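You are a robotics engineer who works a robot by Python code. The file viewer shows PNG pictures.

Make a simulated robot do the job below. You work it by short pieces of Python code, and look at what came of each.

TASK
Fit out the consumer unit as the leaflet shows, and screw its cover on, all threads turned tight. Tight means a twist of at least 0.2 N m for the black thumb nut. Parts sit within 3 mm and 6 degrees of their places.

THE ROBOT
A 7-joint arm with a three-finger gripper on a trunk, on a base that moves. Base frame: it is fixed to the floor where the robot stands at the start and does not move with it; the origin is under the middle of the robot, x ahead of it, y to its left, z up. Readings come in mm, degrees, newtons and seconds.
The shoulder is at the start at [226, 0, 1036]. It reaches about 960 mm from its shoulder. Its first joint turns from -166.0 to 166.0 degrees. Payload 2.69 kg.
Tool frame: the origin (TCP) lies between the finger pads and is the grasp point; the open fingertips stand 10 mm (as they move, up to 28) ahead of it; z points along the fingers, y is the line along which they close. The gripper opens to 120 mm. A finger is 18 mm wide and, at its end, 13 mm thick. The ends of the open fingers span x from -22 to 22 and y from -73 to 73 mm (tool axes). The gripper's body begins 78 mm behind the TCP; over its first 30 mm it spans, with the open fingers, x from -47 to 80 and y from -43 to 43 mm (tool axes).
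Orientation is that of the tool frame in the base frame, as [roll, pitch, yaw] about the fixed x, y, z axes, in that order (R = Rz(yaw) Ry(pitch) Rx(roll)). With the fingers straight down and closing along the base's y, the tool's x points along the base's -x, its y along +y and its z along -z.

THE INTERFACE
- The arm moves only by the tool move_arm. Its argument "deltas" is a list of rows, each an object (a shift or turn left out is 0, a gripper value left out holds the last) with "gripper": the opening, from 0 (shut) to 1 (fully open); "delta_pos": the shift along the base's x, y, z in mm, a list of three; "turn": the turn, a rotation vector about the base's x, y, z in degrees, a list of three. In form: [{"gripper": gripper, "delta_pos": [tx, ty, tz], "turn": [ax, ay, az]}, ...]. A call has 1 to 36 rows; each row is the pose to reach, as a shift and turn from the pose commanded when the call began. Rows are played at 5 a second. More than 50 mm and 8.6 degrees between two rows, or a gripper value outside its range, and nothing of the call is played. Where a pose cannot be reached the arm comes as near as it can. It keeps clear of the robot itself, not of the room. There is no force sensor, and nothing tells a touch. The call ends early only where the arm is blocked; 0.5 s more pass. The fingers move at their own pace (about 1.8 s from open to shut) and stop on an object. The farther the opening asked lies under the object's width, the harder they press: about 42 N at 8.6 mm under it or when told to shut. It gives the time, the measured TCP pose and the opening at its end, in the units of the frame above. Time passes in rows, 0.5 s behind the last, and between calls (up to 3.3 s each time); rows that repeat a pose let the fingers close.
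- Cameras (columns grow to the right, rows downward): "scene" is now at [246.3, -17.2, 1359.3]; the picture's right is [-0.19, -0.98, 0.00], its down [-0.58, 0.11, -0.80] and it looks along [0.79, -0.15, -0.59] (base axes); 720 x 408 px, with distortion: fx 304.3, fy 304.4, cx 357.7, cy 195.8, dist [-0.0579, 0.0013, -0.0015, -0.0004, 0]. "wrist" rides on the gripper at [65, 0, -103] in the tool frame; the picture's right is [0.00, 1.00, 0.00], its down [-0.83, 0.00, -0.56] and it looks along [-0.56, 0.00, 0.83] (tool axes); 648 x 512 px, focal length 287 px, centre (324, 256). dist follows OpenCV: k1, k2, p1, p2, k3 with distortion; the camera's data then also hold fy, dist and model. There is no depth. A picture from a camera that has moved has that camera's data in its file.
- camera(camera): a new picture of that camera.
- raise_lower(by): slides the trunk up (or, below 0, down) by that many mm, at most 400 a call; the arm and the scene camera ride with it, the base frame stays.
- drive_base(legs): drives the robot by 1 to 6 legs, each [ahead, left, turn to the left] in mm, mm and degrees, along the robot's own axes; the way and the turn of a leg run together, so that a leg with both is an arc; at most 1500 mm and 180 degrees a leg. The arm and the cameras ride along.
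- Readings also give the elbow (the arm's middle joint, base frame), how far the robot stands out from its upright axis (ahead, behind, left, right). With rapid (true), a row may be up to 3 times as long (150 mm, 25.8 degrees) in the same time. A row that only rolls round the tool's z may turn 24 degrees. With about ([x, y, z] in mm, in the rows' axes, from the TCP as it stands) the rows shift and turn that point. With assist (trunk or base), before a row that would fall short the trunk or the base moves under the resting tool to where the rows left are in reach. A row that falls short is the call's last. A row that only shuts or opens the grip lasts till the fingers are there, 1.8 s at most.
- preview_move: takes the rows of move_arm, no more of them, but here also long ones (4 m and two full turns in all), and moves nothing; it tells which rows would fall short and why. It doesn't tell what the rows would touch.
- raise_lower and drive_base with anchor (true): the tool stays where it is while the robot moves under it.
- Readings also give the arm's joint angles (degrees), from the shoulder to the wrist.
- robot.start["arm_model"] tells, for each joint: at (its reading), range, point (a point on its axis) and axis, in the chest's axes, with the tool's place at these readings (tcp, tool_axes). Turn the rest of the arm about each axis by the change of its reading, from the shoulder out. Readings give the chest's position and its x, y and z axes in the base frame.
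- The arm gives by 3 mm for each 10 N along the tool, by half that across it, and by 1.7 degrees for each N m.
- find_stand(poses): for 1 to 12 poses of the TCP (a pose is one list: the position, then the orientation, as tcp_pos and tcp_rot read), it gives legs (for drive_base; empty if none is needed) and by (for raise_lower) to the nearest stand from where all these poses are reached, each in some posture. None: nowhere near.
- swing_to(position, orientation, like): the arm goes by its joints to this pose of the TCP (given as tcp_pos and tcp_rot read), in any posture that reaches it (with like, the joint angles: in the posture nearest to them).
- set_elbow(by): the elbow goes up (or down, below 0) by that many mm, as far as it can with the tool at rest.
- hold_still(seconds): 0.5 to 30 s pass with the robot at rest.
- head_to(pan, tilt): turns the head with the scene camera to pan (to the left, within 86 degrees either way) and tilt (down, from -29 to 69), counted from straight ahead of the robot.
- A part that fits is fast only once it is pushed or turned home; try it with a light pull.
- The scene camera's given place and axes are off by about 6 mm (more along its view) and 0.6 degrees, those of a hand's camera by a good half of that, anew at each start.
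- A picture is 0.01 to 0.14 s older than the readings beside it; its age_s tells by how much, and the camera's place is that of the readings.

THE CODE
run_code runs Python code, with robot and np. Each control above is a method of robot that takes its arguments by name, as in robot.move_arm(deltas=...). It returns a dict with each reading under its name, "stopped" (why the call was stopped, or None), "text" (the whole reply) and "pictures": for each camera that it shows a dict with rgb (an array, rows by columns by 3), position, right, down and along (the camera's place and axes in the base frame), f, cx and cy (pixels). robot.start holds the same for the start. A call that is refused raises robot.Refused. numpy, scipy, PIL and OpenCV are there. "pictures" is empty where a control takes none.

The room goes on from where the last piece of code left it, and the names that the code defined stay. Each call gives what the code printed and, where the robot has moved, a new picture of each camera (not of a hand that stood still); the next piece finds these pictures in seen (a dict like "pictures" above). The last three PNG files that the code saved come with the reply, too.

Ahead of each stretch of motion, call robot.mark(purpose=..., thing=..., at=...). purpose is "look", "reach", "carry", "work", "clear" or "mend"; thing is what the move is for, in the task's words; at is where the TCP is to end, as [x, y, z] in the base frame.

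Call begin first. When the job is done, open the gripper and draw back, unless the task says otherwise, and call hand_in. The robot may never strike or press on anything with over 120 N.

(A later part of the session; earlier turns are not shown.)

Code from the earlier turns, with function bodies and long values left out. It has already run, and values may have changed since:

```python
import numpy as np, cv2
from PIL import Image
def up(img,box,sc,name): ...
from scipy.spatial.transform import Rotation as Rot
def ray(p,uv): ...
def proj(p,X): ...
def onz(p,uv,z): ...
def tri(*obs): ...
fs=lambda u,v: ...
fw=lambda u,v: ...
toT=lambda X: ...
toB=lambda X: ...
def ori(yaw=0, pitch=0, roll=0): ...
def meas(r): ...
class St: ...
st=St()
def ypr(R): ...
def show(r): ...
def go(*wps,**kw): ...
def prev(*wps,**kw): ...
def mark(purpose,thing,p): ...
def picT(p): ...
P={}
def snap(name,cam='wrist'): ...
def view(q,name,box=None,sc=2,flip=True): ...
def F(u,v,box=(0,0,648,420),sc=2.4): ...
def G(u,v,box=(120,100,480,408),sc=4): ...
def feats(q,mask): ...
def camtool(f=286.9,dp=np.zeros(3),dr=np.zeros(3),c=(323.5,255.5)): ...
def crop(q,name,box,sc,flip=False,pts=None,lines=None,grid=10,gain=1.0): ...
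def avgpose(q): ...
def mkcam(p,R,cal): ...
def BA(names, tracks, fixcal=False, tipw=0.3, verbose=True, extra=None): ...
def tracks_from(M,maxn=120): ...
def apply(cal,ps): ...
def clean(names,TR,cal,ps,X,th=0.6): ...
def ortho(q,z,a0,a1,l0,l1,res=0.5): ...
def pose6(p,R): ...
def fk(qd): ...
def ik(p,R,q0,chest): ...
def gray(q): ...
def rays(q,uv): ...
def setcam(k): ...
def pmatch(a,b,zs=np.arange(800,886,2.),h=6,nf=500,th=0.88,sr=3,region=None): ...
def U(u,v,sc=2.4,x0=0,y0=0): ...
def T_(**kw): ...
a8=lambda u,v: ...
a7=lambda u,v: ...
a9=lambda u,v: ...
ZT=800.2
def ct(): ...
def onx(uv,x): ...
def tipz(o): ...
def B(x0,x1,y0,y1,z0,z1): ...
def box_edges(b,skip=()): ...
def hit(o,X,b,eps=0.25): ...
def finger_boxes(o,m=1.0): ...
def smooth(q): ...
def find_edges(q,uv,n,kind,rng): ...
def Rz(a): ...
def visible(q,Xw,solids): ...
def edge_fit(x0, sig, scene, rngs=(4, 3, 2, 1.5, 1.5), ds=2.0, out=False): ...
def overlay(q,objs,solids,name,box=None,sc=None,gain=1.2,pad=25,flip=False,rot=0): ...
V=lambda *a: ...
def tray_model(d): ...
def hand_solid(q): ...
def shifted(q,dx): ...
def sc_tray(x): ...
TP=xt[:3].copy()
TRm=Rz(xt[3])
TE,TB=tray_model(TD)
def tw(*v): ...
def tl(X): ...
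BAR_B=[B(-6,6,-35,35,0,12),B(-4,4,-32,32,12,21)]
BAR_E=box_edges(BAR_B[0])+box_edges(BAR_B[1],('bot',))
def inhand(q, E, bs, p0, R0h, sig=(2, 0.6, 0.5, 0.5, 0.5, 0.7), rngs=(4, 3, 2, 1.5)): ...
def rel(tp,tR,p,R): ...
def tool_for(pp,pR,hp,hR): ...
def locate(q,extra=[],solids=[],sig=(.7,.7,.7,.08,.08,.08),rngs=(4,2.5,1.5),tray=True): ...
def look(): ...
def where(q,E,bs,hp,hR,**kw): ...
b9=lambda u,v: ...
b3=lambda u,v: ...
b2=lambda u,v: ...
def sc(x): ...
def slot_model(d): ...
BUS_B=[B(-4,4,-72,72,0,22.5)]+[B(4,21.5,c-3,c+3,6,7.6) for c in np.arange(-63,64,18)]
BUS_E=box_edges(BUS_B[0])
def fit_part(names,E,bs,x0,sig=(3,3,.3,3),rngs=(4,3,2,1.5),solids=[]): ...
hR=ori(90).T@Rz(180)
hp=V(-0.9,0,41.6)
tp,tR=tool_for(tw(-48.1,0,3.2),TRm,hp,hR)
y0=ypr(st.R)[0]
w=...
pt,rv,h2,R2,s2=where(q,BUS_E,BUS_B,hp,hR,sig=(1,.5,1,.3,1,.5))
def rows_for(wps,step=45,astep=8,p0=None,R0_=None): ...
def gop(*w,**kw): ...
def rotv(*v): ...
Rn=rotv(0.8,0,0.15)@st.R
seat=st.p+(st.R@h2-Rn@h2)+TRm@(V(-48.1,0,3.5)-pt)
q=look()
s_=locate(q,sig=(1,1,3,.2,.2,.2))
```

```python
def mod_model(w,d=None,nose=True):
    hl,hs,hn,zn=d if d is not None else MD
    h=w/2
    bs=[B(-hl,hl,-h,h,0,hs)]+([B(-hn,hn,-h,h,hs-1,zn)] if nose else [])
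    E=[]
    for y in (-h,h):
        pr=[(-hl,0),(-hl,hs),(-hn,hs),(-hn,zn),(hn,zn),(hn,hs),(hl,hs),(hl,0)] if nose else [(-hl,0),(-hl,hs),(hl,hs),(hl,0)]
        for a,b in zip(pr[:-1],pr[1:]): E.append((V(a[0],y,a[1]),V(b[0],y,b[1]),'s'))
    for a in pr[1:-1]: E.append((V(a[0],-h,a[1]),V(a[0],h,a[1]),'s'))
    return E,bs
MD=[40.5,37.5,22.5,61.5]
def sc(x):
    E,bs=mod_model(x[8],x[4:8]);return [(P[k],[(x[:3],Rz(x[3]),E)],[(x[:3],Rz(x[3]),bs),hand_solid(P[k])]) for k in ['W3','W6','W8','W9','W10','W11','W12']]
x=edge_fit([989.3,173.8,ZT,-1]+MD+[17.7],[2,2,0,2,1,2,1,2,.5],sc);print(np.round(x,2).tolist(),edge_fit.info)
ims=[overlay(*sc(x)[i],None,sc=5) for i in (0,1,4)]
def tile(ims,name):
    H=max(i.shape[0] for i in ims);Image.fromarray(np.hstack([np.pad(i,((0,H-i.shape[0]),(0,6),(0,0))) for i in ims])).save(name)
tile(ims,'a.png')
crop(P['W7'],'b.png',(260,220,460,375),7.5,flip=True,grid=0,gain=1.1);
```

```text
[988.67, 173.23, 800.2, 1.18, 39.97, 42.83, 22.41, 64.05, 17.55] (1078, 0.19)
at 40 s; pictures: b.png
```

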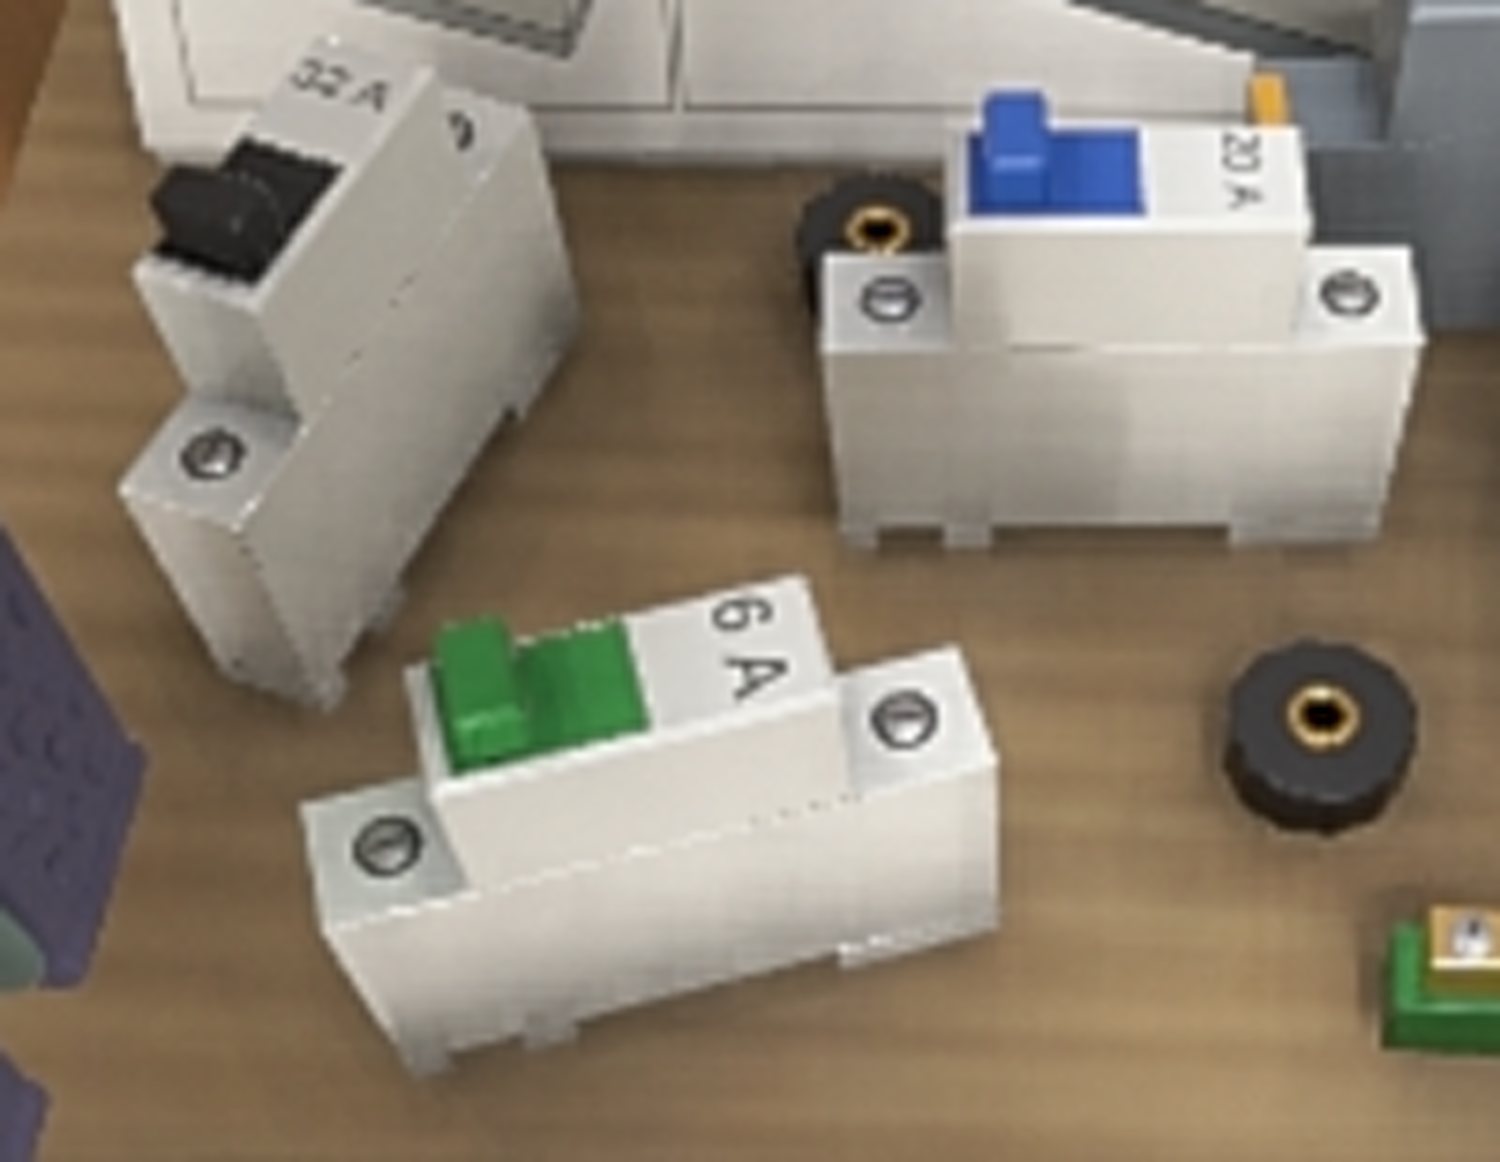

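```python
MD=[40,42.9,22.4,64.0]
M1=mod_model(17.6);M2=mod_model(35.6)
PARTS={'yellow':x[:4].copy()}
q=P['W2']
c=(onz(q,(307,293.5),ZT),onz(q,(328,301),ZT));print(c)
d=c[1]-c[0];hd=np.degrees(np.arctan2(d[1],d[0]))-90;cc=(c[0]+c[1])/2+Rz(hd)@V(40,0,0);print(cc,hd)
xr,s_=fit_part(['W2','W4'],*M2,[cc[0],cc[1],ZT,hd]);PARTS['rcd']=xr
ims=[overlay(*v,None,sc=6) for v in s_]
print(onz(q,(331,357),822.3),onz(q,(319.5,357),822.3),onz(q,(335.5,343.5),ZT),'back edge',onz(q,(280,358.5),ZT),onz(q,(345,358.7),ZT),onz(q,(353,358.7),ZT))
e=onz(q,(331,357),822.3)
xn,s_=fit_part(['W2'],BAR_E,BAR_B,[e[0],e[1]-27,ZT,0],sig=(2,2,.1,2),solids=[(xr[:3],Rz(xr[3]),M2[1])]);PARTS['nbar']=xn
ims.append(overlay(*s_[0],None,sc=6));tile(ims,'a.png')
print([ (xr[:3]+Rz(xr[3])@V(*v)).round(1).tolist() for v in ((40,18,43),(40,-18,43),(22.4,18,64),(-22.4,18,64))])
crop(P['W4'],'b.png',(540,100,648,400),3.5,gain=1.3)
crop(P['W2'],'c.png',(335,250,385,390),7,gain=1.0);
```

```text
(array([1132.4,  -80.5,  800.2]), array([1146.4,  -50.6,  800.2]))
[1175.6  -82.5  800.2] -25.0581279031378
fit [1175.13, -82.92, 800.06, -26.58] sd [0.11, 0.1, 0.12, 0.14] (406, 0.23)
[1243.5  -44.7  822.3] [1243.7  -62.6  822.3] [1238.6  -37.   800.2] back edge [1277.8 -129.8  800.2] [1277.3  -19.8  800.2] [1277.1   -6.3  800.2]
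fit [1244.52, -71.04, 800.2, -0.55] sd [0.55, 0.32, 0.1, 1.37] (66, 0.13)
[[1219.0, -84.7, 843.1], [1202.9, -116.9, 843.1], [1203.2, -76.8, 864.1], [1163.2, -56.8, 864.1]]
at 40 s; pictures: a.png, b.png, c.png
```

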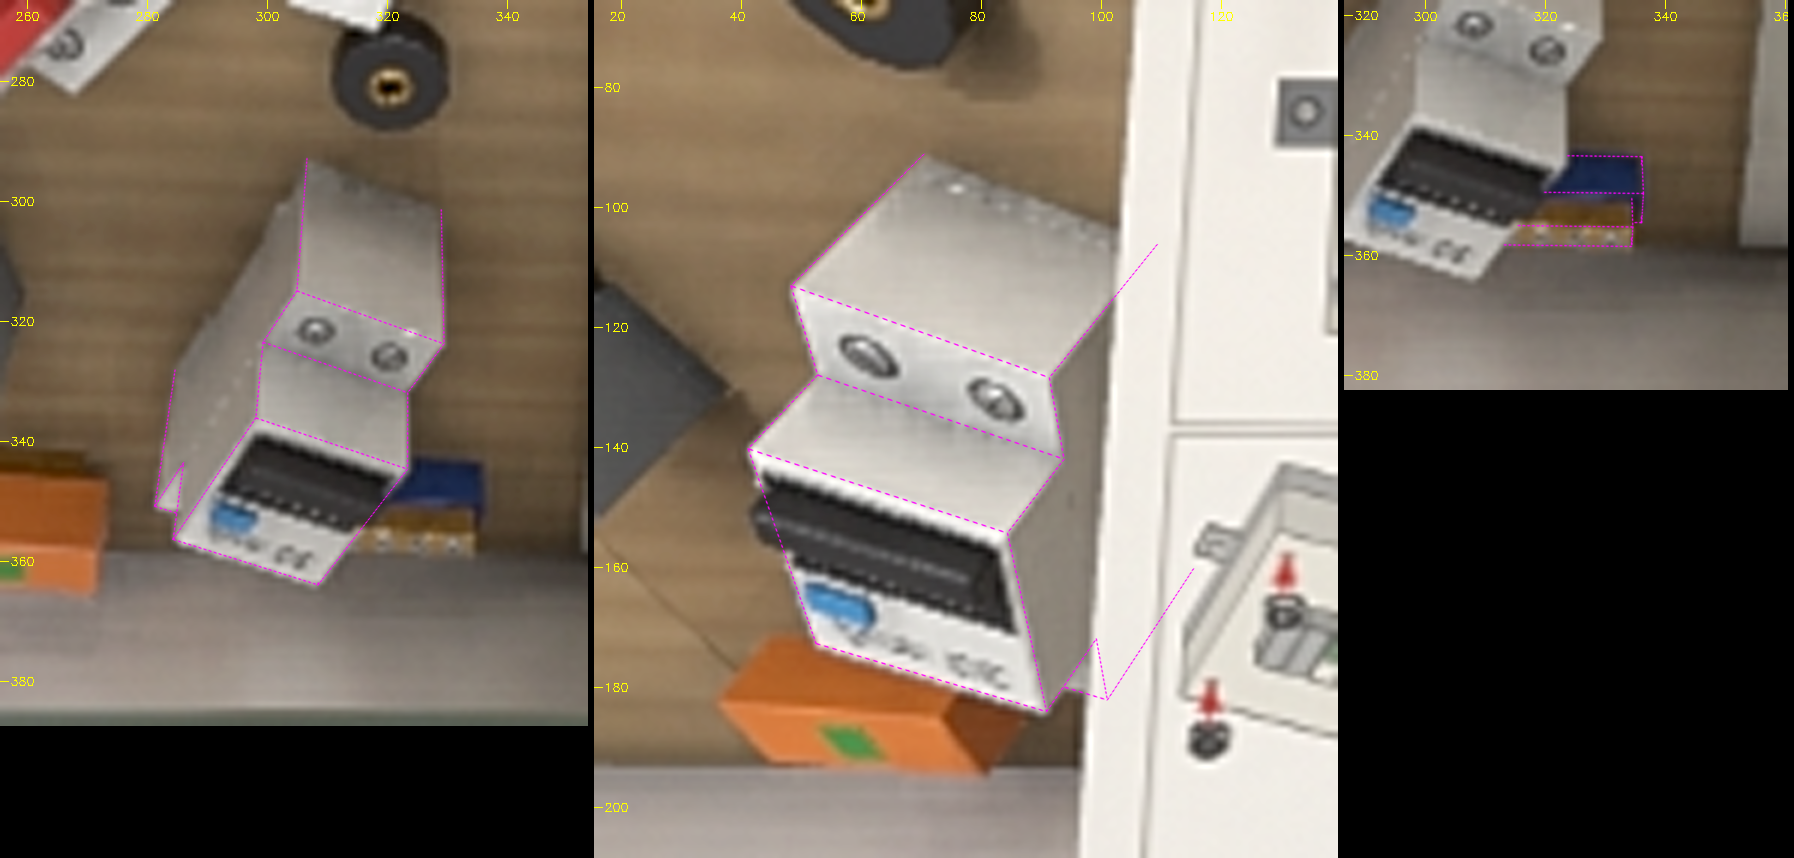

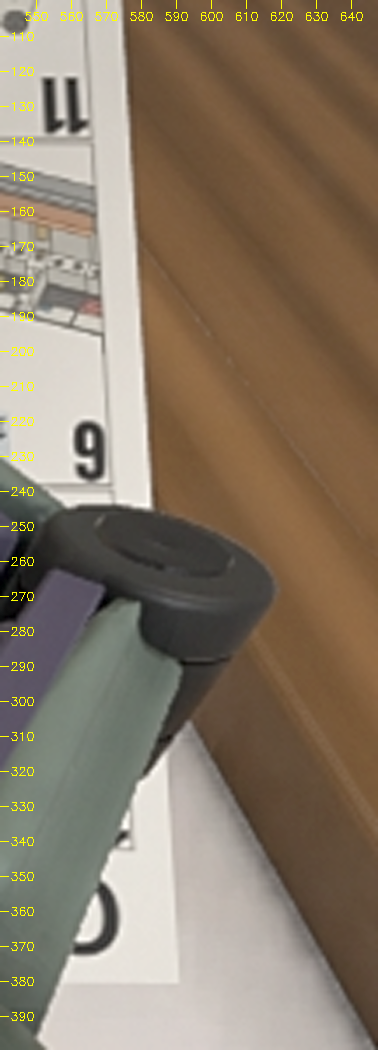

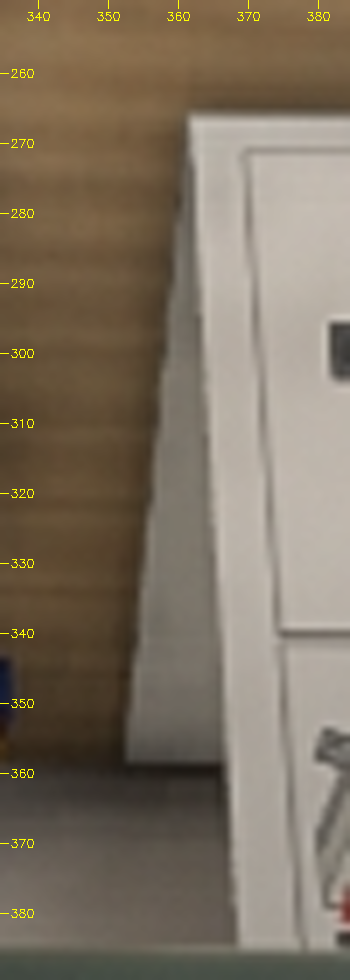

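```python
crop(P['W3'],'a.png',(540,280,648,400),7,gain=1.3)
crop(P['S7'],'b.png',(0,0,130,200),5,gain=1.3)
crop(P['S0'],'c.png',(200,0,300,130),7,gain=1.3);
```

```text
at 40 s; pictures: a.png, b.png, c.png
```

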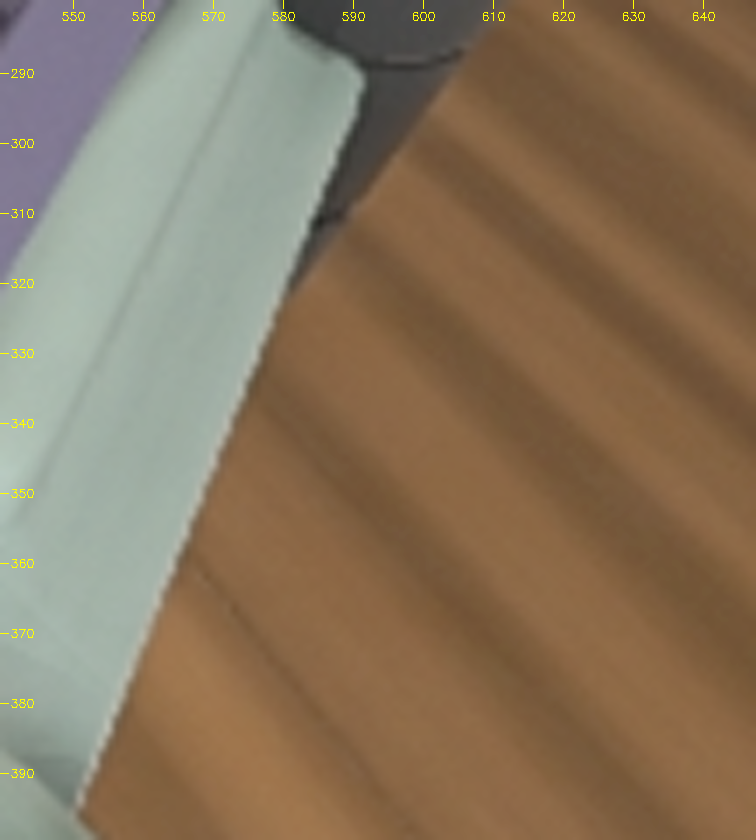

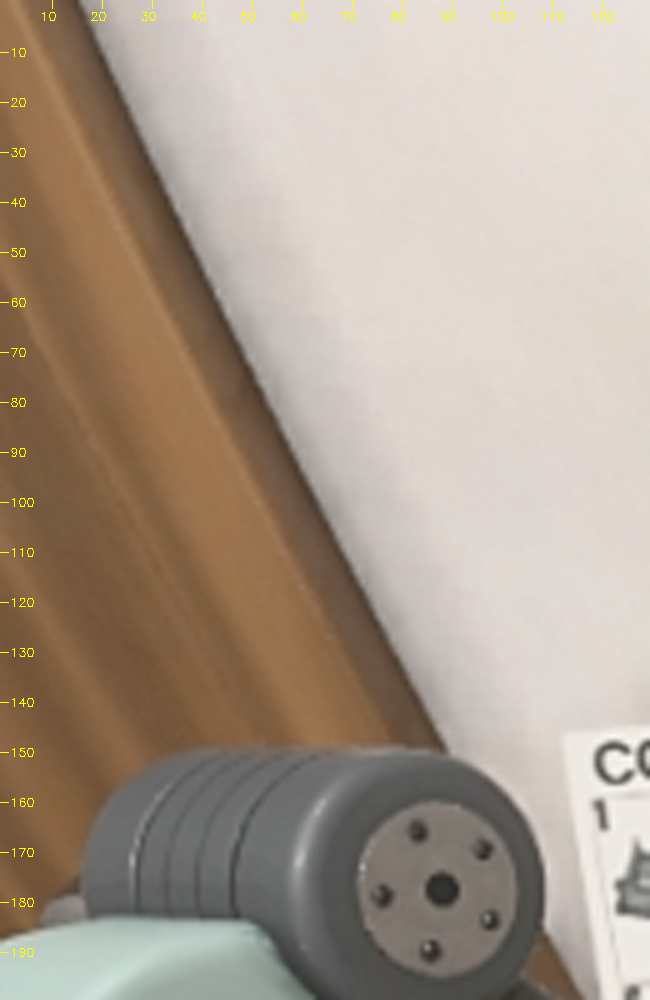

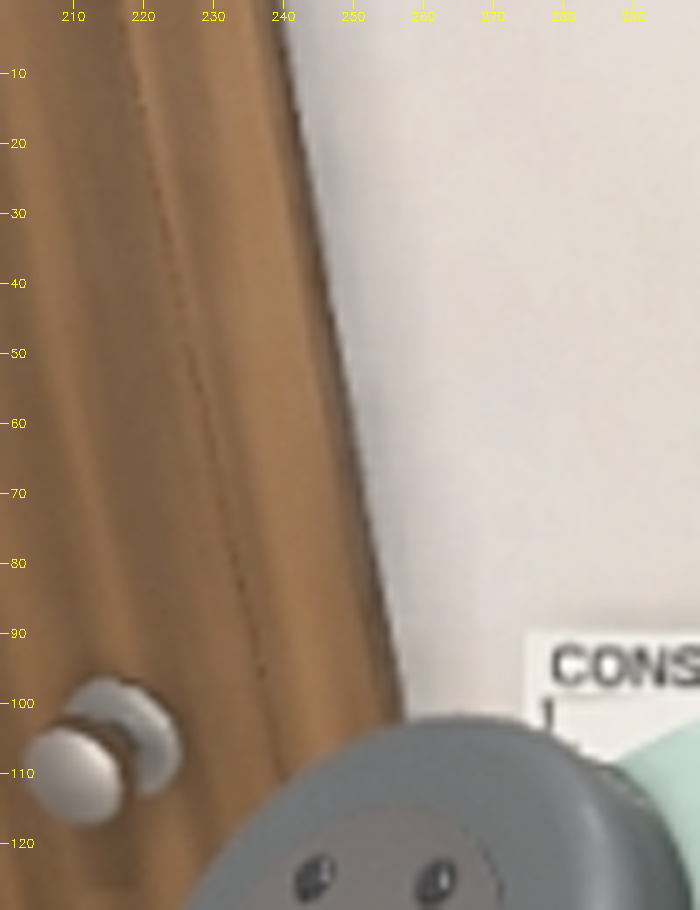

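```python
def az(q,uv):
    o,d=ray(q,uv);return o[:2],d[:2]/np.linalg.norm(d[:2])
def isect(*ls):
    A=[];b=[]
    for o,d in ls: n=V(-d[1],d[0]);A.append(n);b.append(n@o)
    return np.linalg.lstsq(np.array(A),np.array(b),rcond=None)[0]
l4=az(P['W4'],(620,350.5));l7=az(P['S7'],(89,150));l0=az(P['S0'],(256.5,95))
print('junction',isect(l4,l7),isect(l4,l0))
print('leaflet TL for check',tri((P['W4'],F(137,94)),(P['W5'],F(70,416))),proj(P['S7'],tri((P['W4'],F(137,94)),(P['W5'],F(70,416)))[0]),proj(P['S0'],tri((P['W4'],F(137,94)),(P['W5'],F(70,416)))[0]))
print('door foot',onz(P['W7'],(590,234),0),onz(P['W6'],F(200,451),0))
crop(P['W8'],'a.png',(230,320,300,390),10,gain=1.3)
crop(P['W7'],'b.png',(560,200,648,270),10,gain=1.3);
```

```text
junction [1225.3  444.8] [1251.2  471.1]
leaflet TL for check (array([1226.5,  408.2, 1064.7]), [0.03157306478355251, 0.03157306478369208]) [[102.7 142.5]] [[270.1  85.1]]
door foot [1259.5 1340.4    0. ] [1259.4 1231.1    0. ]
at 40 s; pictures: a.png, b.png
```

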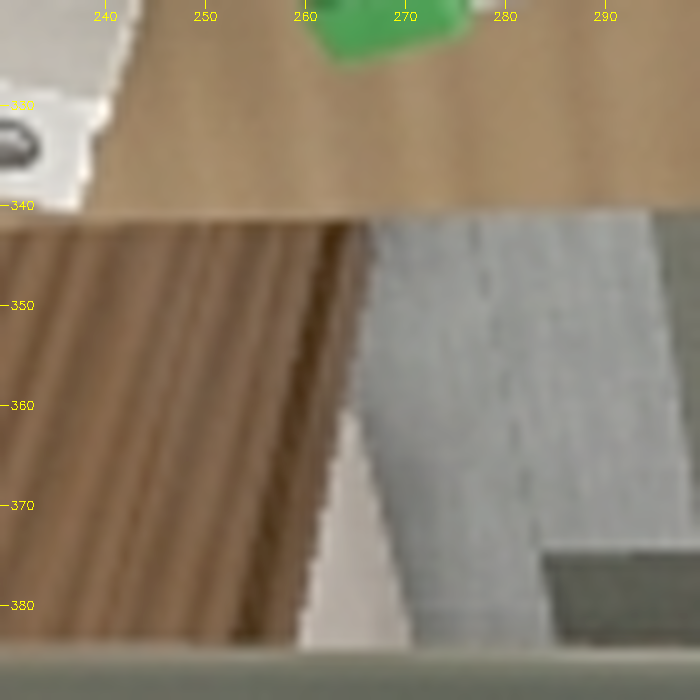

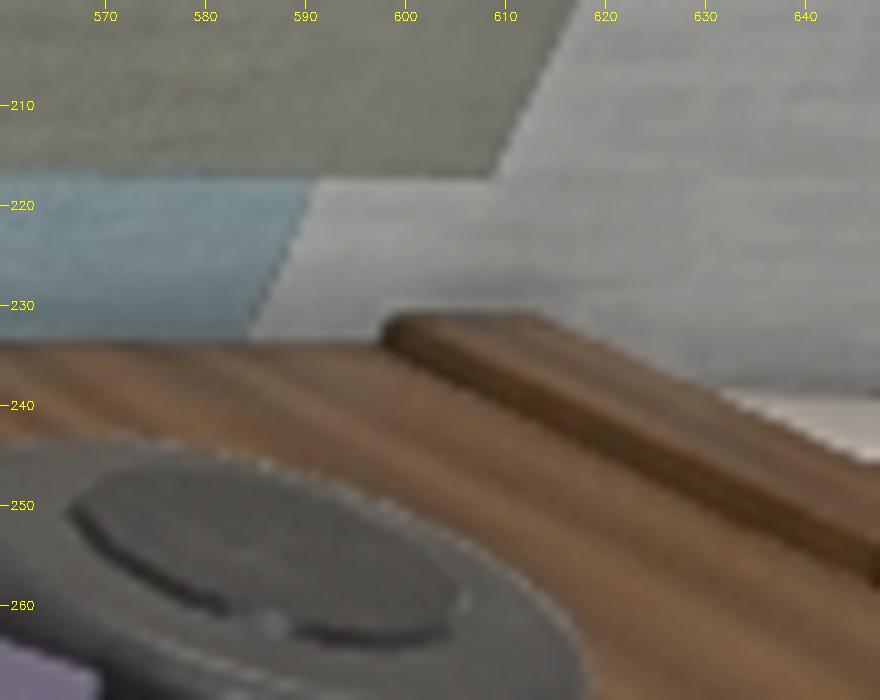

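```python
print(onz(P['W7'],(640,239),0),onz(P['W8'],(267,370),0),onz(P['W8'],(270,381),0))
print('table front',onz(P['W18'],(222,200),ZT),onz(P['W18'],(190,20),ZT))
print('leaflet',T_(W5=F(1467,429),W4=F(1350,105)),T_(W2=F(686,367),W4=F(1296,916)),onz(P['W15'],(107,82),ZT+1))
print('cart',T_(W2=F(937,139),W4=F(1412,553)))
q=P['W2']
print([onz(q,u,ZT+32).round(1).tolist() for u in ((241.6,356.5),(272.3,358),(242,363.5),(271.3,365.3))],onz(q,(252,341),ZT),onz(q,(269.5,342),ZT))
```

```text
[1278.7 1552.8    0. ] [1280.3 1654.4    0. ] [1278.6 1767.1    0. ]
table front [698.2 265.1 800.2] [700.2 349.6 800.2]
leaflet ([1231.22, -7.15, 1064.34], [0.09, 0.09]) ([1081.29, -8.24, 804.98], [0.13, 0.13]) [1083.8   -7.4  801.2]
cart ([1239.34, -157.59, 833.75], [0.27, 0.27])
[[1230.4, -179.9, 832.2], [1233.5, -133.9, 832.2], [1247.3, -181.9, 832.2], [1251.4, -137.1, 832.2]] [1233.8 -171.4  800.2] [1235.9 -143.5  800.2]
at 40 s; pictures: none, as the robot has not moved
```

```python
mark('clear','busbar',seat+[0,0,70])
go(dict(p=seat+[0,0,1],g=16,n=2),dict(p=seat+[0,0,75],step=30));st.held=None
Rg=ori(0,9)
def grasp_tcp(c,R,xoff,o): return c-R@V(xoff,0,tipz(o))   # c: where the tip line meets the part's middle
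g=grasp_tcp(V(1244.5,-71,806.4),Rg,-6.5,70);print(g)
mark('reach','blue neutral bar',g)
w=[dict(p=[850,130,965],R=ori(180),g=78,astep=8.5),dict(p=[960,-20,965],R=ori(90,0),astep=8.5),dict(p=[1100,-92,945],R=ori(5,9),astep=8.5),dict(p=[1195,-88,925],R=Rg)]
gop(*w)
q=look();overlay(q,[(PARTS['nbar'][:3],Rz(PARTS['nbar'][3]),BAR_E),(xr[:3],Rz(xr[3]),M2[0])],[(xr[:3],Rz(xr[3]),M2[1]),(PARTS['nbar'][:3],Rz(PARTS['nbar'][3]),BAR_B)],'a.png',box=(120,40,560,330),flip=True);
```

```text
t 41.6 T [755.  267.5 920.2] ypr [-89.7  -0.8   0.1] err [-1.   0.6  0.6] open 15.7 J [-116.0, 108.7, 79.6, 124.3, 69.6, 87.7, -99.8] elb [ 396.6  289.5 1153.7] stop None
[1234.4  -71.   828.6]
t 49.3 T [1195.1  -85.4  924.7] ypr [-0.2  8.7  0.2] err [ 0.1  2.6 -0.3] open 77.8 J [-24.7, 99.2, 84.7, 59.1, 90.0, 92.2, 145.6] elb [ 847.4   88.2 1098.6] stop None
W21
at 49 s; pictures: scene, wrist, a.png
```

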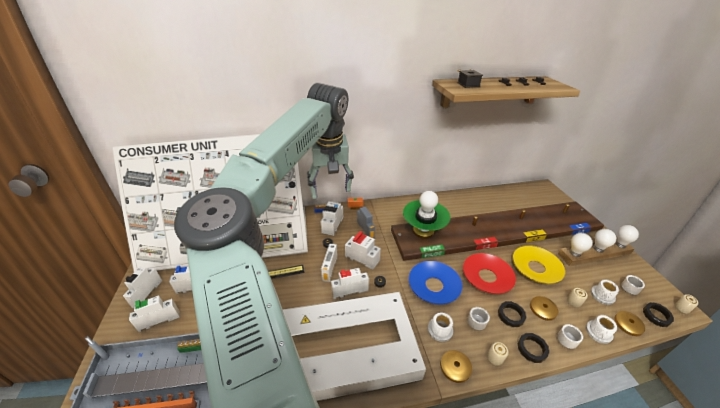

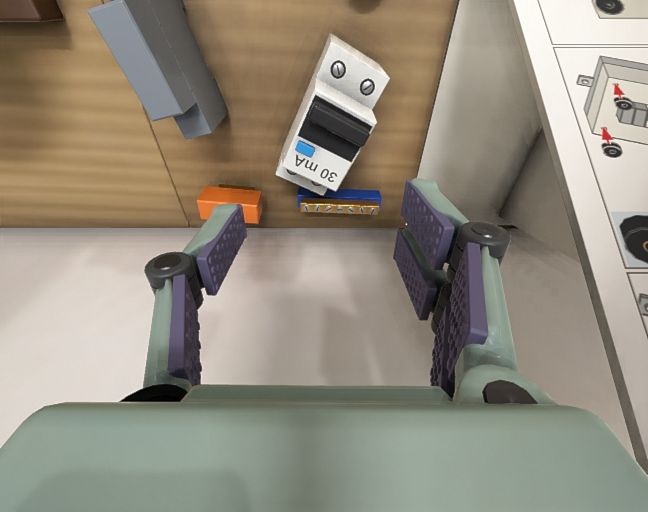

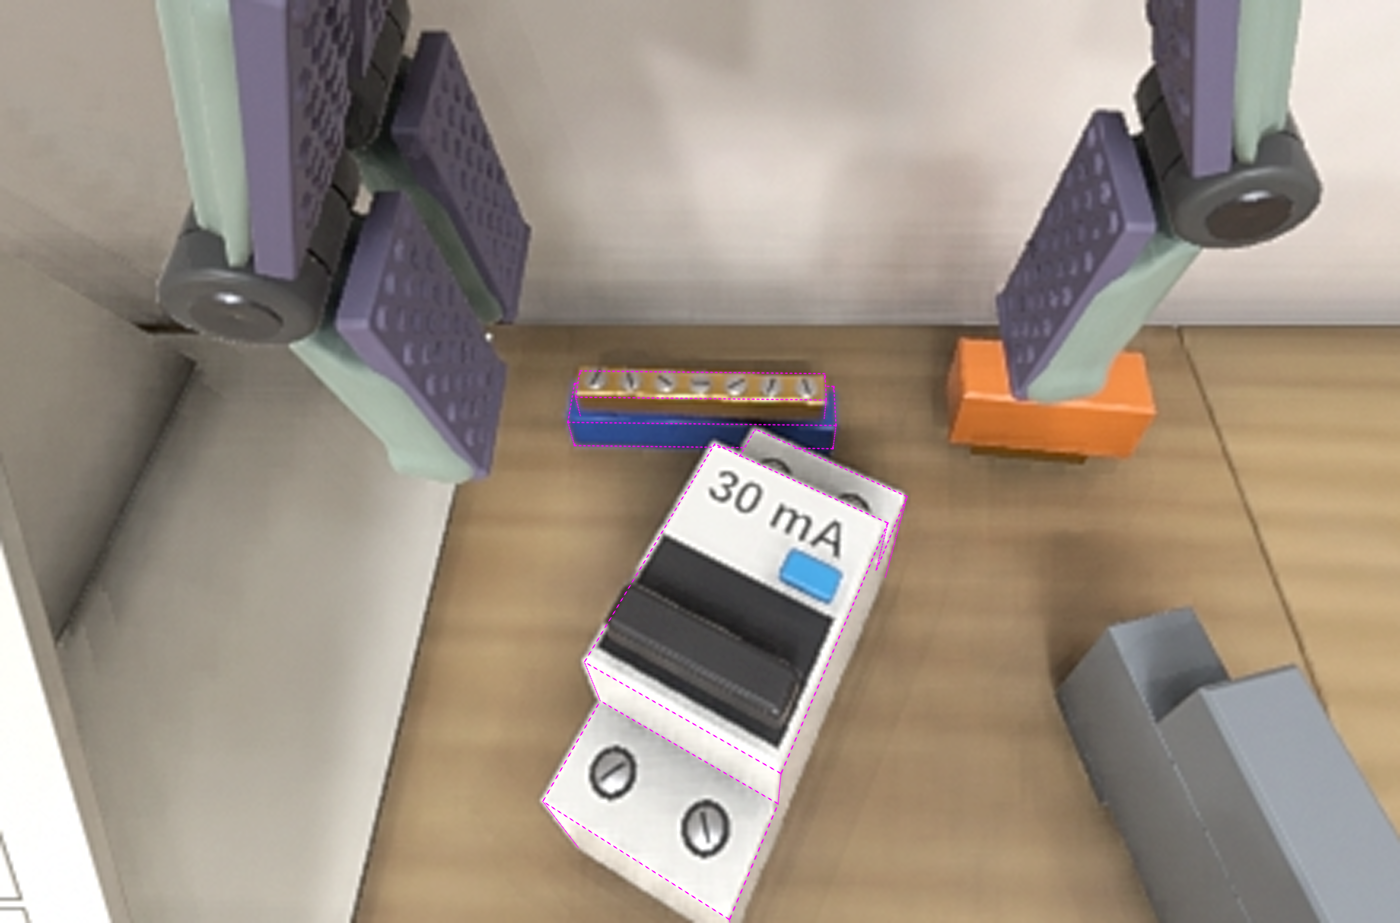

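```python
def obj(name,M): x=PARTS[name];return (x[:3],Rz(x[3]),M[0])
def sol(name,M): x=PARTS[name];return (x[:3],Rz(x[3]),M[1])
print(q['pose'][0]-st.p)
xr,_=fit_part(['W21'],*M2,PARTS['rcd'],sig=(2,2,.5,2))
xn,_=fit_part(['W21'],BAR_E,BAR_B,PARTS['nbar'],sig=(2,2,.2,2),solids=[sol('rcd',M2)])
bias=q['pose'][0]-st.p
Rg=ori(xn[3],9)
g=grasp_tcp(V(xn[0],xn[1],806.4),Rg,-6.5,70)-bias
go(dict(p=g+[-6,-3,65],R=Rg,n=2),dict(p=g+[0,0,24],step=20))
q=look();print(q['pose'][0]-st.p)
x2,s_=fit_part(['W22'],BAR_E,BAR_B,xn,sig=(2,2,.5,2),solids=[sol('rcd',M2)]);overlay(*s_[0],'a.png',box=(140,80,520,330),flip=True)
print(rel(*q['pose'],x2[:3],Rz(x2[3]))[0]);
```

```text
[0.5 2.9 0.3]
fit [1175.14, -82.55, 800.86, -26.44] sd [0.07, 0.04, 0.18, 0.08] (228, 0.16)
fit [1244.36, -70.98, 800.24, -2.15] sd [0.14, 0.12, 0.19, 0.23] (140, 0.27)
t 50.8 T [1234.6  -74.3  851.9] ypr [-2.1  9.1  0.1] err [ 0.8 -0.8 -0.4] open 77.8 J [-19.7, 93.5, 87.9, 47.0, 92.8, 85.8, 154.9] elb [ 865.2   59.4 1057.8] stop None
W22 [ 1.7 -0.5 -0. ]
fit [1244.31, -71.87, 800.31, -2.31] sd [0.18, 0.08, 0.26, 0.15] (133, 0.23)
[-0.4  2.4 52.7]
at 51 s; pictures: scene, wrist, a.png
```

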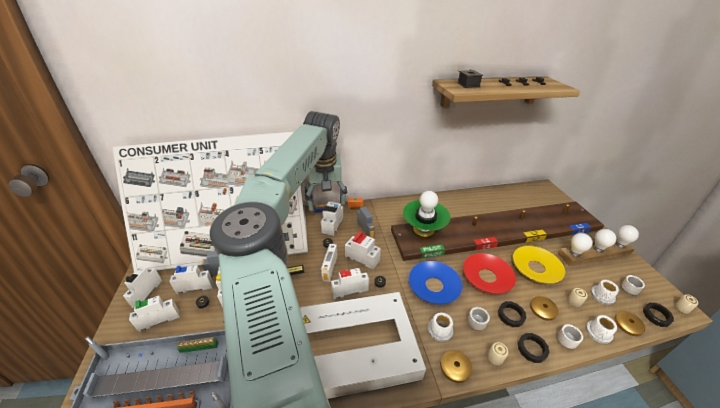

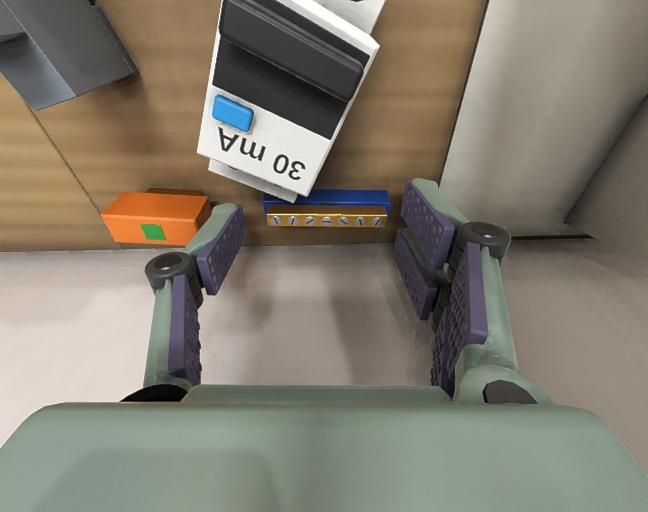

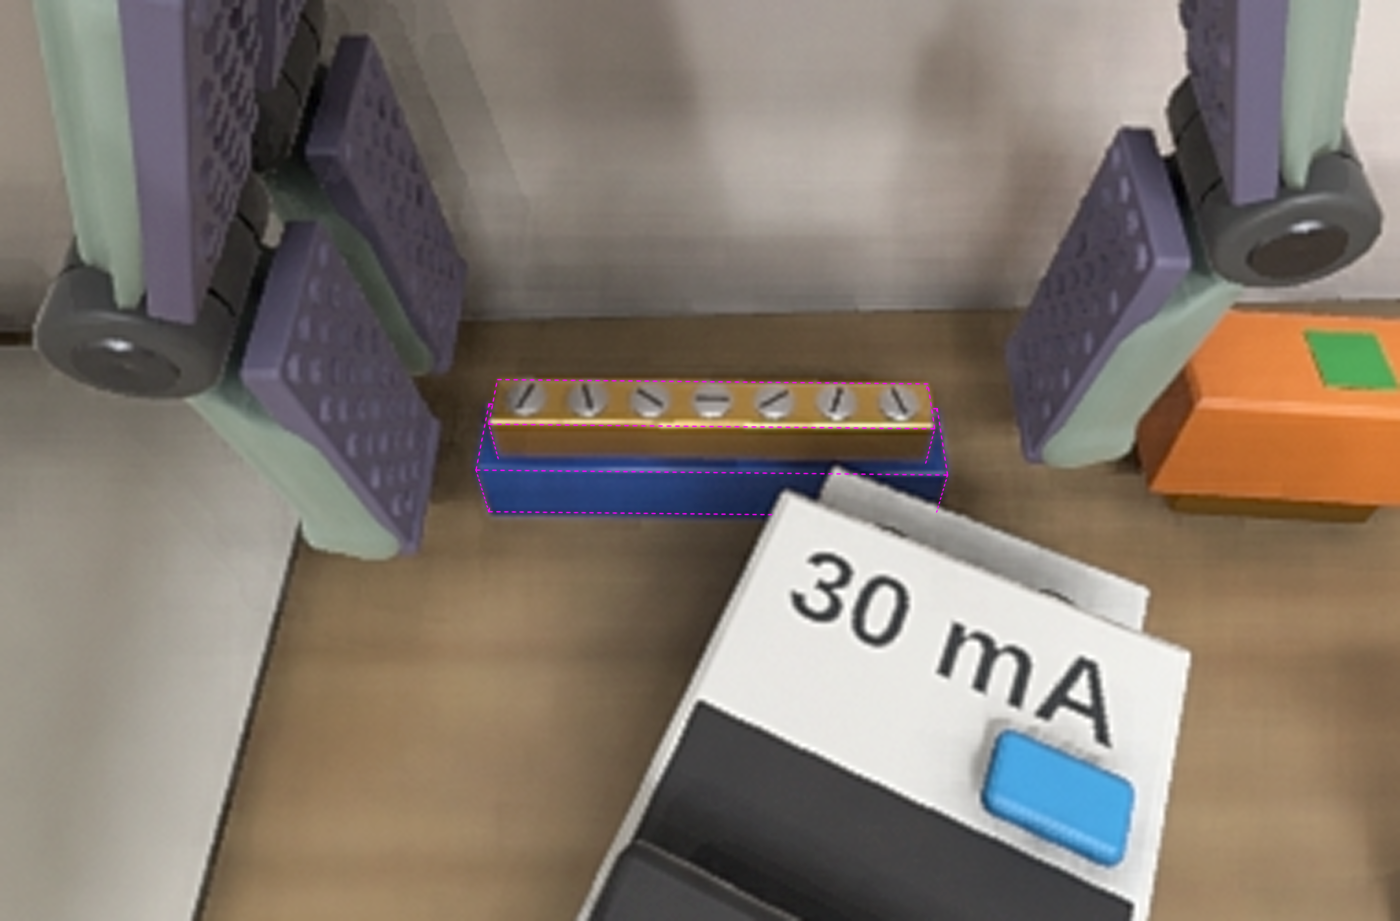

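```python
bias=q['pose'][0]-st.p
g=grasp_tcp(V(x2[0],x2[1],806.4),Rg,-6.0,70)-bias
go(dict(p=g+[0,0,14]),dict(p=g,step=8),dict(g=55))
q=look()
hp,hR=rel(*q['pose'],x2[:3],Rz(x2[3]))
hp[1]=0
hp,hR,s_=inhand(q,BAR_E,BAR_B,hp,hR,sig=(1.5,1,.7,.5,1,1.5));print(hp);overlay(*s_,'a.png',flip=True,pad=50);
```

```text
t 52.7 T [1234.2  -72.2  828.4] ypr [-2.1  9.1  0.1] err [ 1.3 -1.2 -0.3] open 70.0 J [-20.6, 91.7, 88.8, 48.4, 93.5, 83.9, 154.3] elb [ 861.4   64.2 1050.1] stop None
W23 inhand d [0.44, -0.2, -0.28, 0.08, 1.3, -0.0] sd [0.2, 0.09, 0.25, 0.42, 0.46, 0.31] (134, 0.28)
[-4.8 -0.2 28.9]
at 53 s; pictures: scene, wrist, a.png
```

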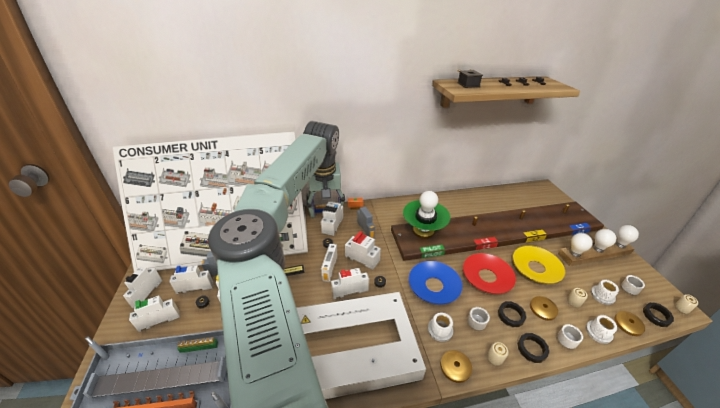

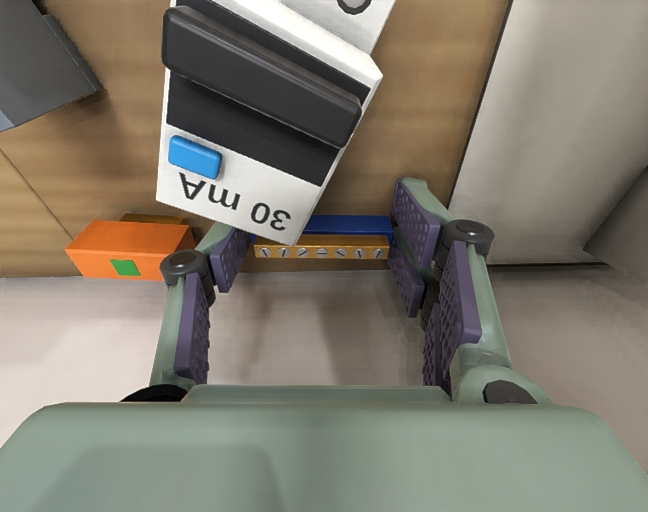

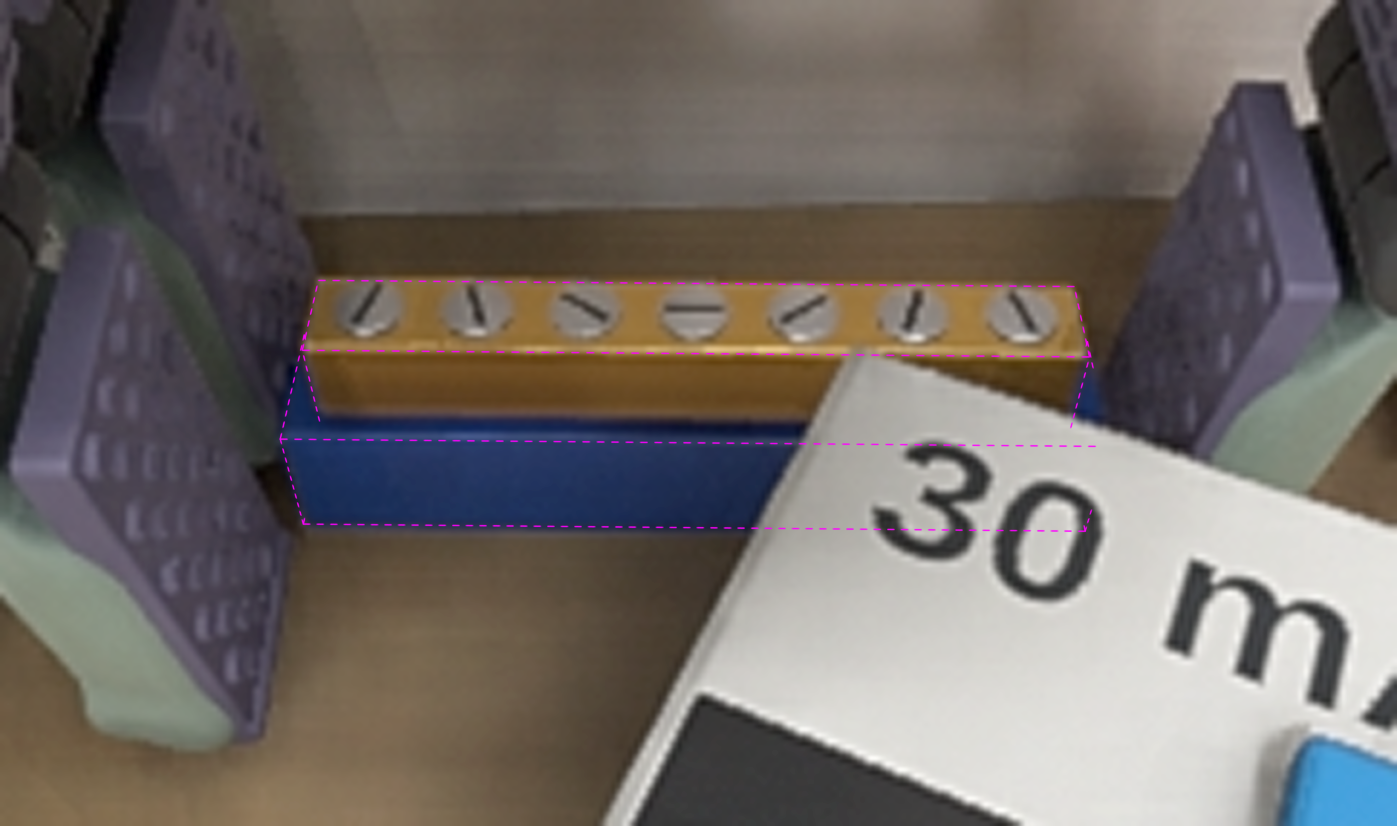

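```python
hR=ori(0,9).T@np.eye(3);hp=V(-5.0,-0.1,29.1)
st.held=(hp,hR,BAR_B)
tp,tR=tool_for(tw(58,55,3.4),TRm,hp,hR)
mark('carry','blue neutral bar',tp)
gop(dict(p=st.p+[0,0,40],step=20),dict(p=st.p+[-8,-8,92],step=30),dict(p=[1100,-88,935],R=tR),dict(p=[950,20,935]))
r=robot.drive_base(legs=[[30,80,0]]);st.r=r;st.p,st.R=meas(r);show(r);print(toT(r['chest position']))
q=look()
w=[dict(p=tp+[0,-15,85],R=tR),dict(p=tp+[0,0,55]),dict(p=tp+[0,0,22],step=20)]
gop(*w)
q=look();s_=locate(q);pt,rv,h2,R2,s2=where(q,BAR_E,BAR_B,hp,hR,sig=(1,.5,.7,.3,1,1));overlay(*s_,'a.png',flip=True);
```

```text
t 55.7 T [950.4  20.1 932.3] ypr [-0.   9.  -0.2] err [ 0.4  0.1 -2.7] open 70.0 J [-67.3, 97.1, 73.7, 119.7, 82.8, 95.0, 126.4] elb [ 677.9  288.4 1092.5] stop None
t 57.2 T [979.7  97.2 933.1] ypr [-0.   9.1 -0.2] err [0. 0. 0.] open 70.0 J [-67.4, 97.1, 73.7, 119.8, 82.9, 95.0, 126.3] elb [ 709.7  364.6 1093.3] stop None
[ 442.6   48.5 1038. ]
W24 t 60.0 T [852.4 321.5 854.5] ypr [-0.   9.1 -0.2] err [-1.4 -0.5  0.9] open 70.0 J [-106.5, 82.7, 78.1, 126.3, 91.8, 95.3, 161.3] elb [474.5 402.1 999. ] stop None
W25 loc-cmd [-1.49, -0.35, 0.12] rot [-0.19, -0.03, 0.02] sd [0.06, 0.05, 0.07] (263, 0.08)
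inhand d [0.28, 0.09, -0.02, 0.04, 2.52, 0.91] sd [0.16, 0.08, 0.23, 0.28, 0.4, 0.22] (152, 0.31)
part in tray [56.24, 54.65, 25.5] rot [-0.08, 2.49, -0.89] hp [-4.72, -0.01, 29.08]
at 60 s; pictures: scene, wrist, a.png
```

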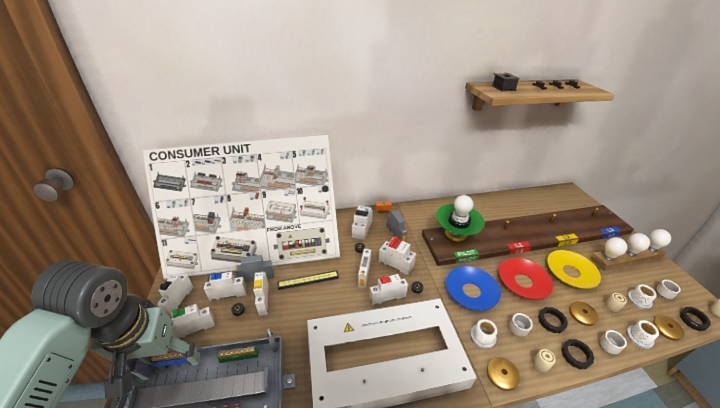

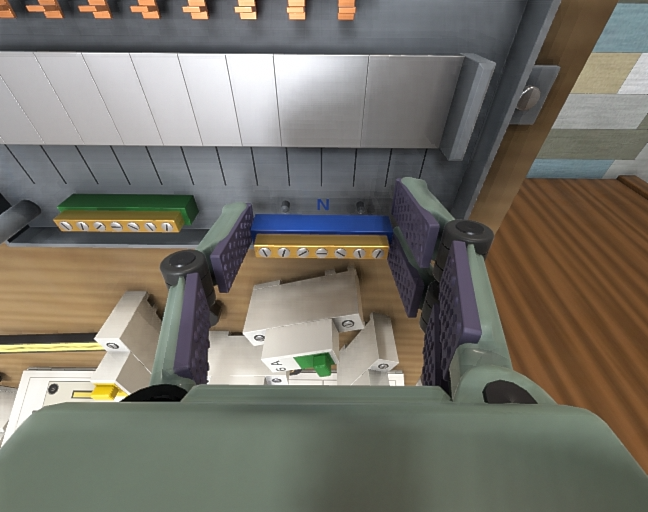

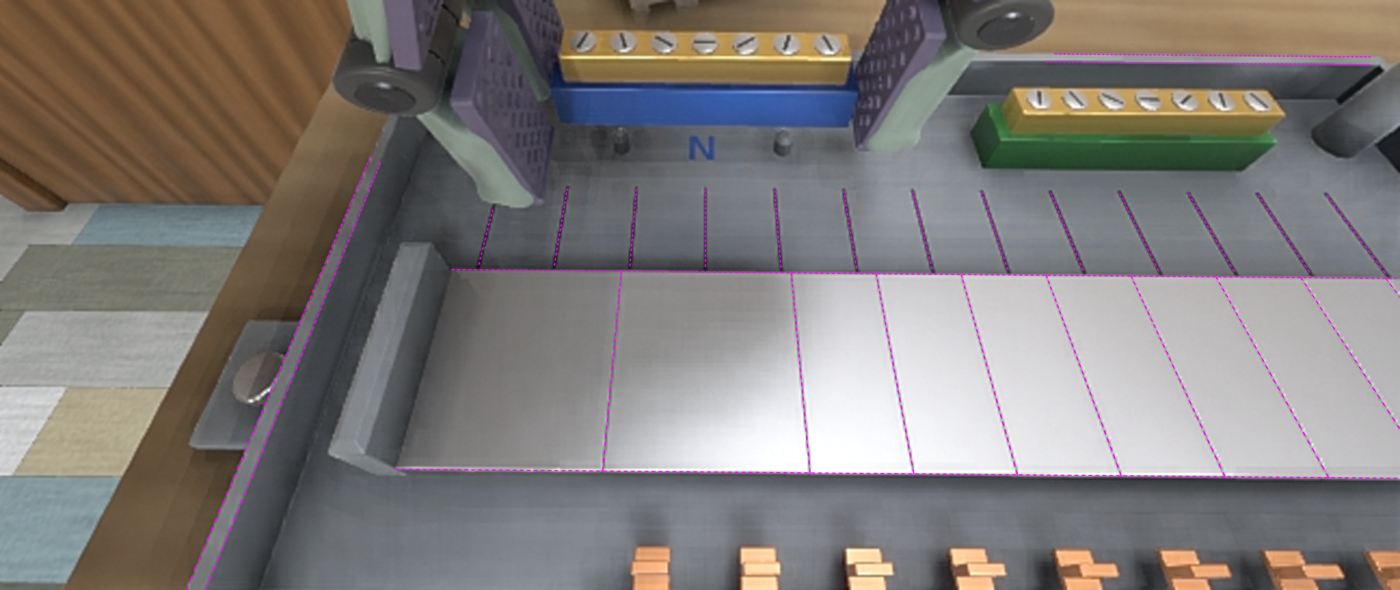

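```python
def bar_model(d):
    w,h,bw,bh,hl,bl=d
    bs=[B(-w,w,-hl,hl,0,h),B(-bw,bw,-bl,bl,h,bh)];return box_edges(bs[0])+box_edges(bs[1],('bot',))+[(V(s_*bw,-bl,h),V(s_*bw,bl,h),'s') for s_ in (-1,1)],bs
for k in ('W24',): locate(P[k],sig=(1,1,1,.1,.1,.1)) if False else None
def sc(x):
    E,bs=bar_model(x[3:9]);p=tw(*x[:3]);return [(P[k],[(p,TRm,E)],[(p,TRm,bs),(TP,TRm,TB),hand_solid(P[k])]) for k in ('W25','W18','W19','W20')]
x=edge_fit([58,-55,3.2,6,12,4,21,35,32],[.5,.5,.3,.3,1,.3,1,.3,.3],sc);print(np.round(x,2).tolist(),edge_fit.info)
BAR_E,BAR_B=bar_model(x[3:9])
a=overlay(*sc(x)[0],None,sc=7,pad=12,flip=True)
pt,rv,h2,R2,s2=where(q,BAR_E,BAR_B,hp,hR,sig=(1,.5,.7,.3,2,1))
b=overlay(*s2,None,sc=7,pad=12,flip=True)
W_=max(a.shape[1],b.shape[1]);Image.fromarray(np.vstack([np.pad(i,((0,4),(0,W_-i.shape[1]),(0,0))) for i in (a,b)])).save('a.png')
```

```text
[56.84, -55.2, 2.87, 4.28, 13.08, 4.04, 24.52, 34.66, 32.93] (526, 0.16)
inhand d [-2.35, -1.06, 0.2, -0.08, -8.02, 0.08] sd [0.25, 0.15, 0.42, 0.29, 0.48, 0.19] (102, 0.25)
part in tray [58.87, 53.5, 25.69] rot [-0.1, -8.05, -0.04] hp [-7.35, -1.16, 29.3]
at 60 s; pictures: a.png
```

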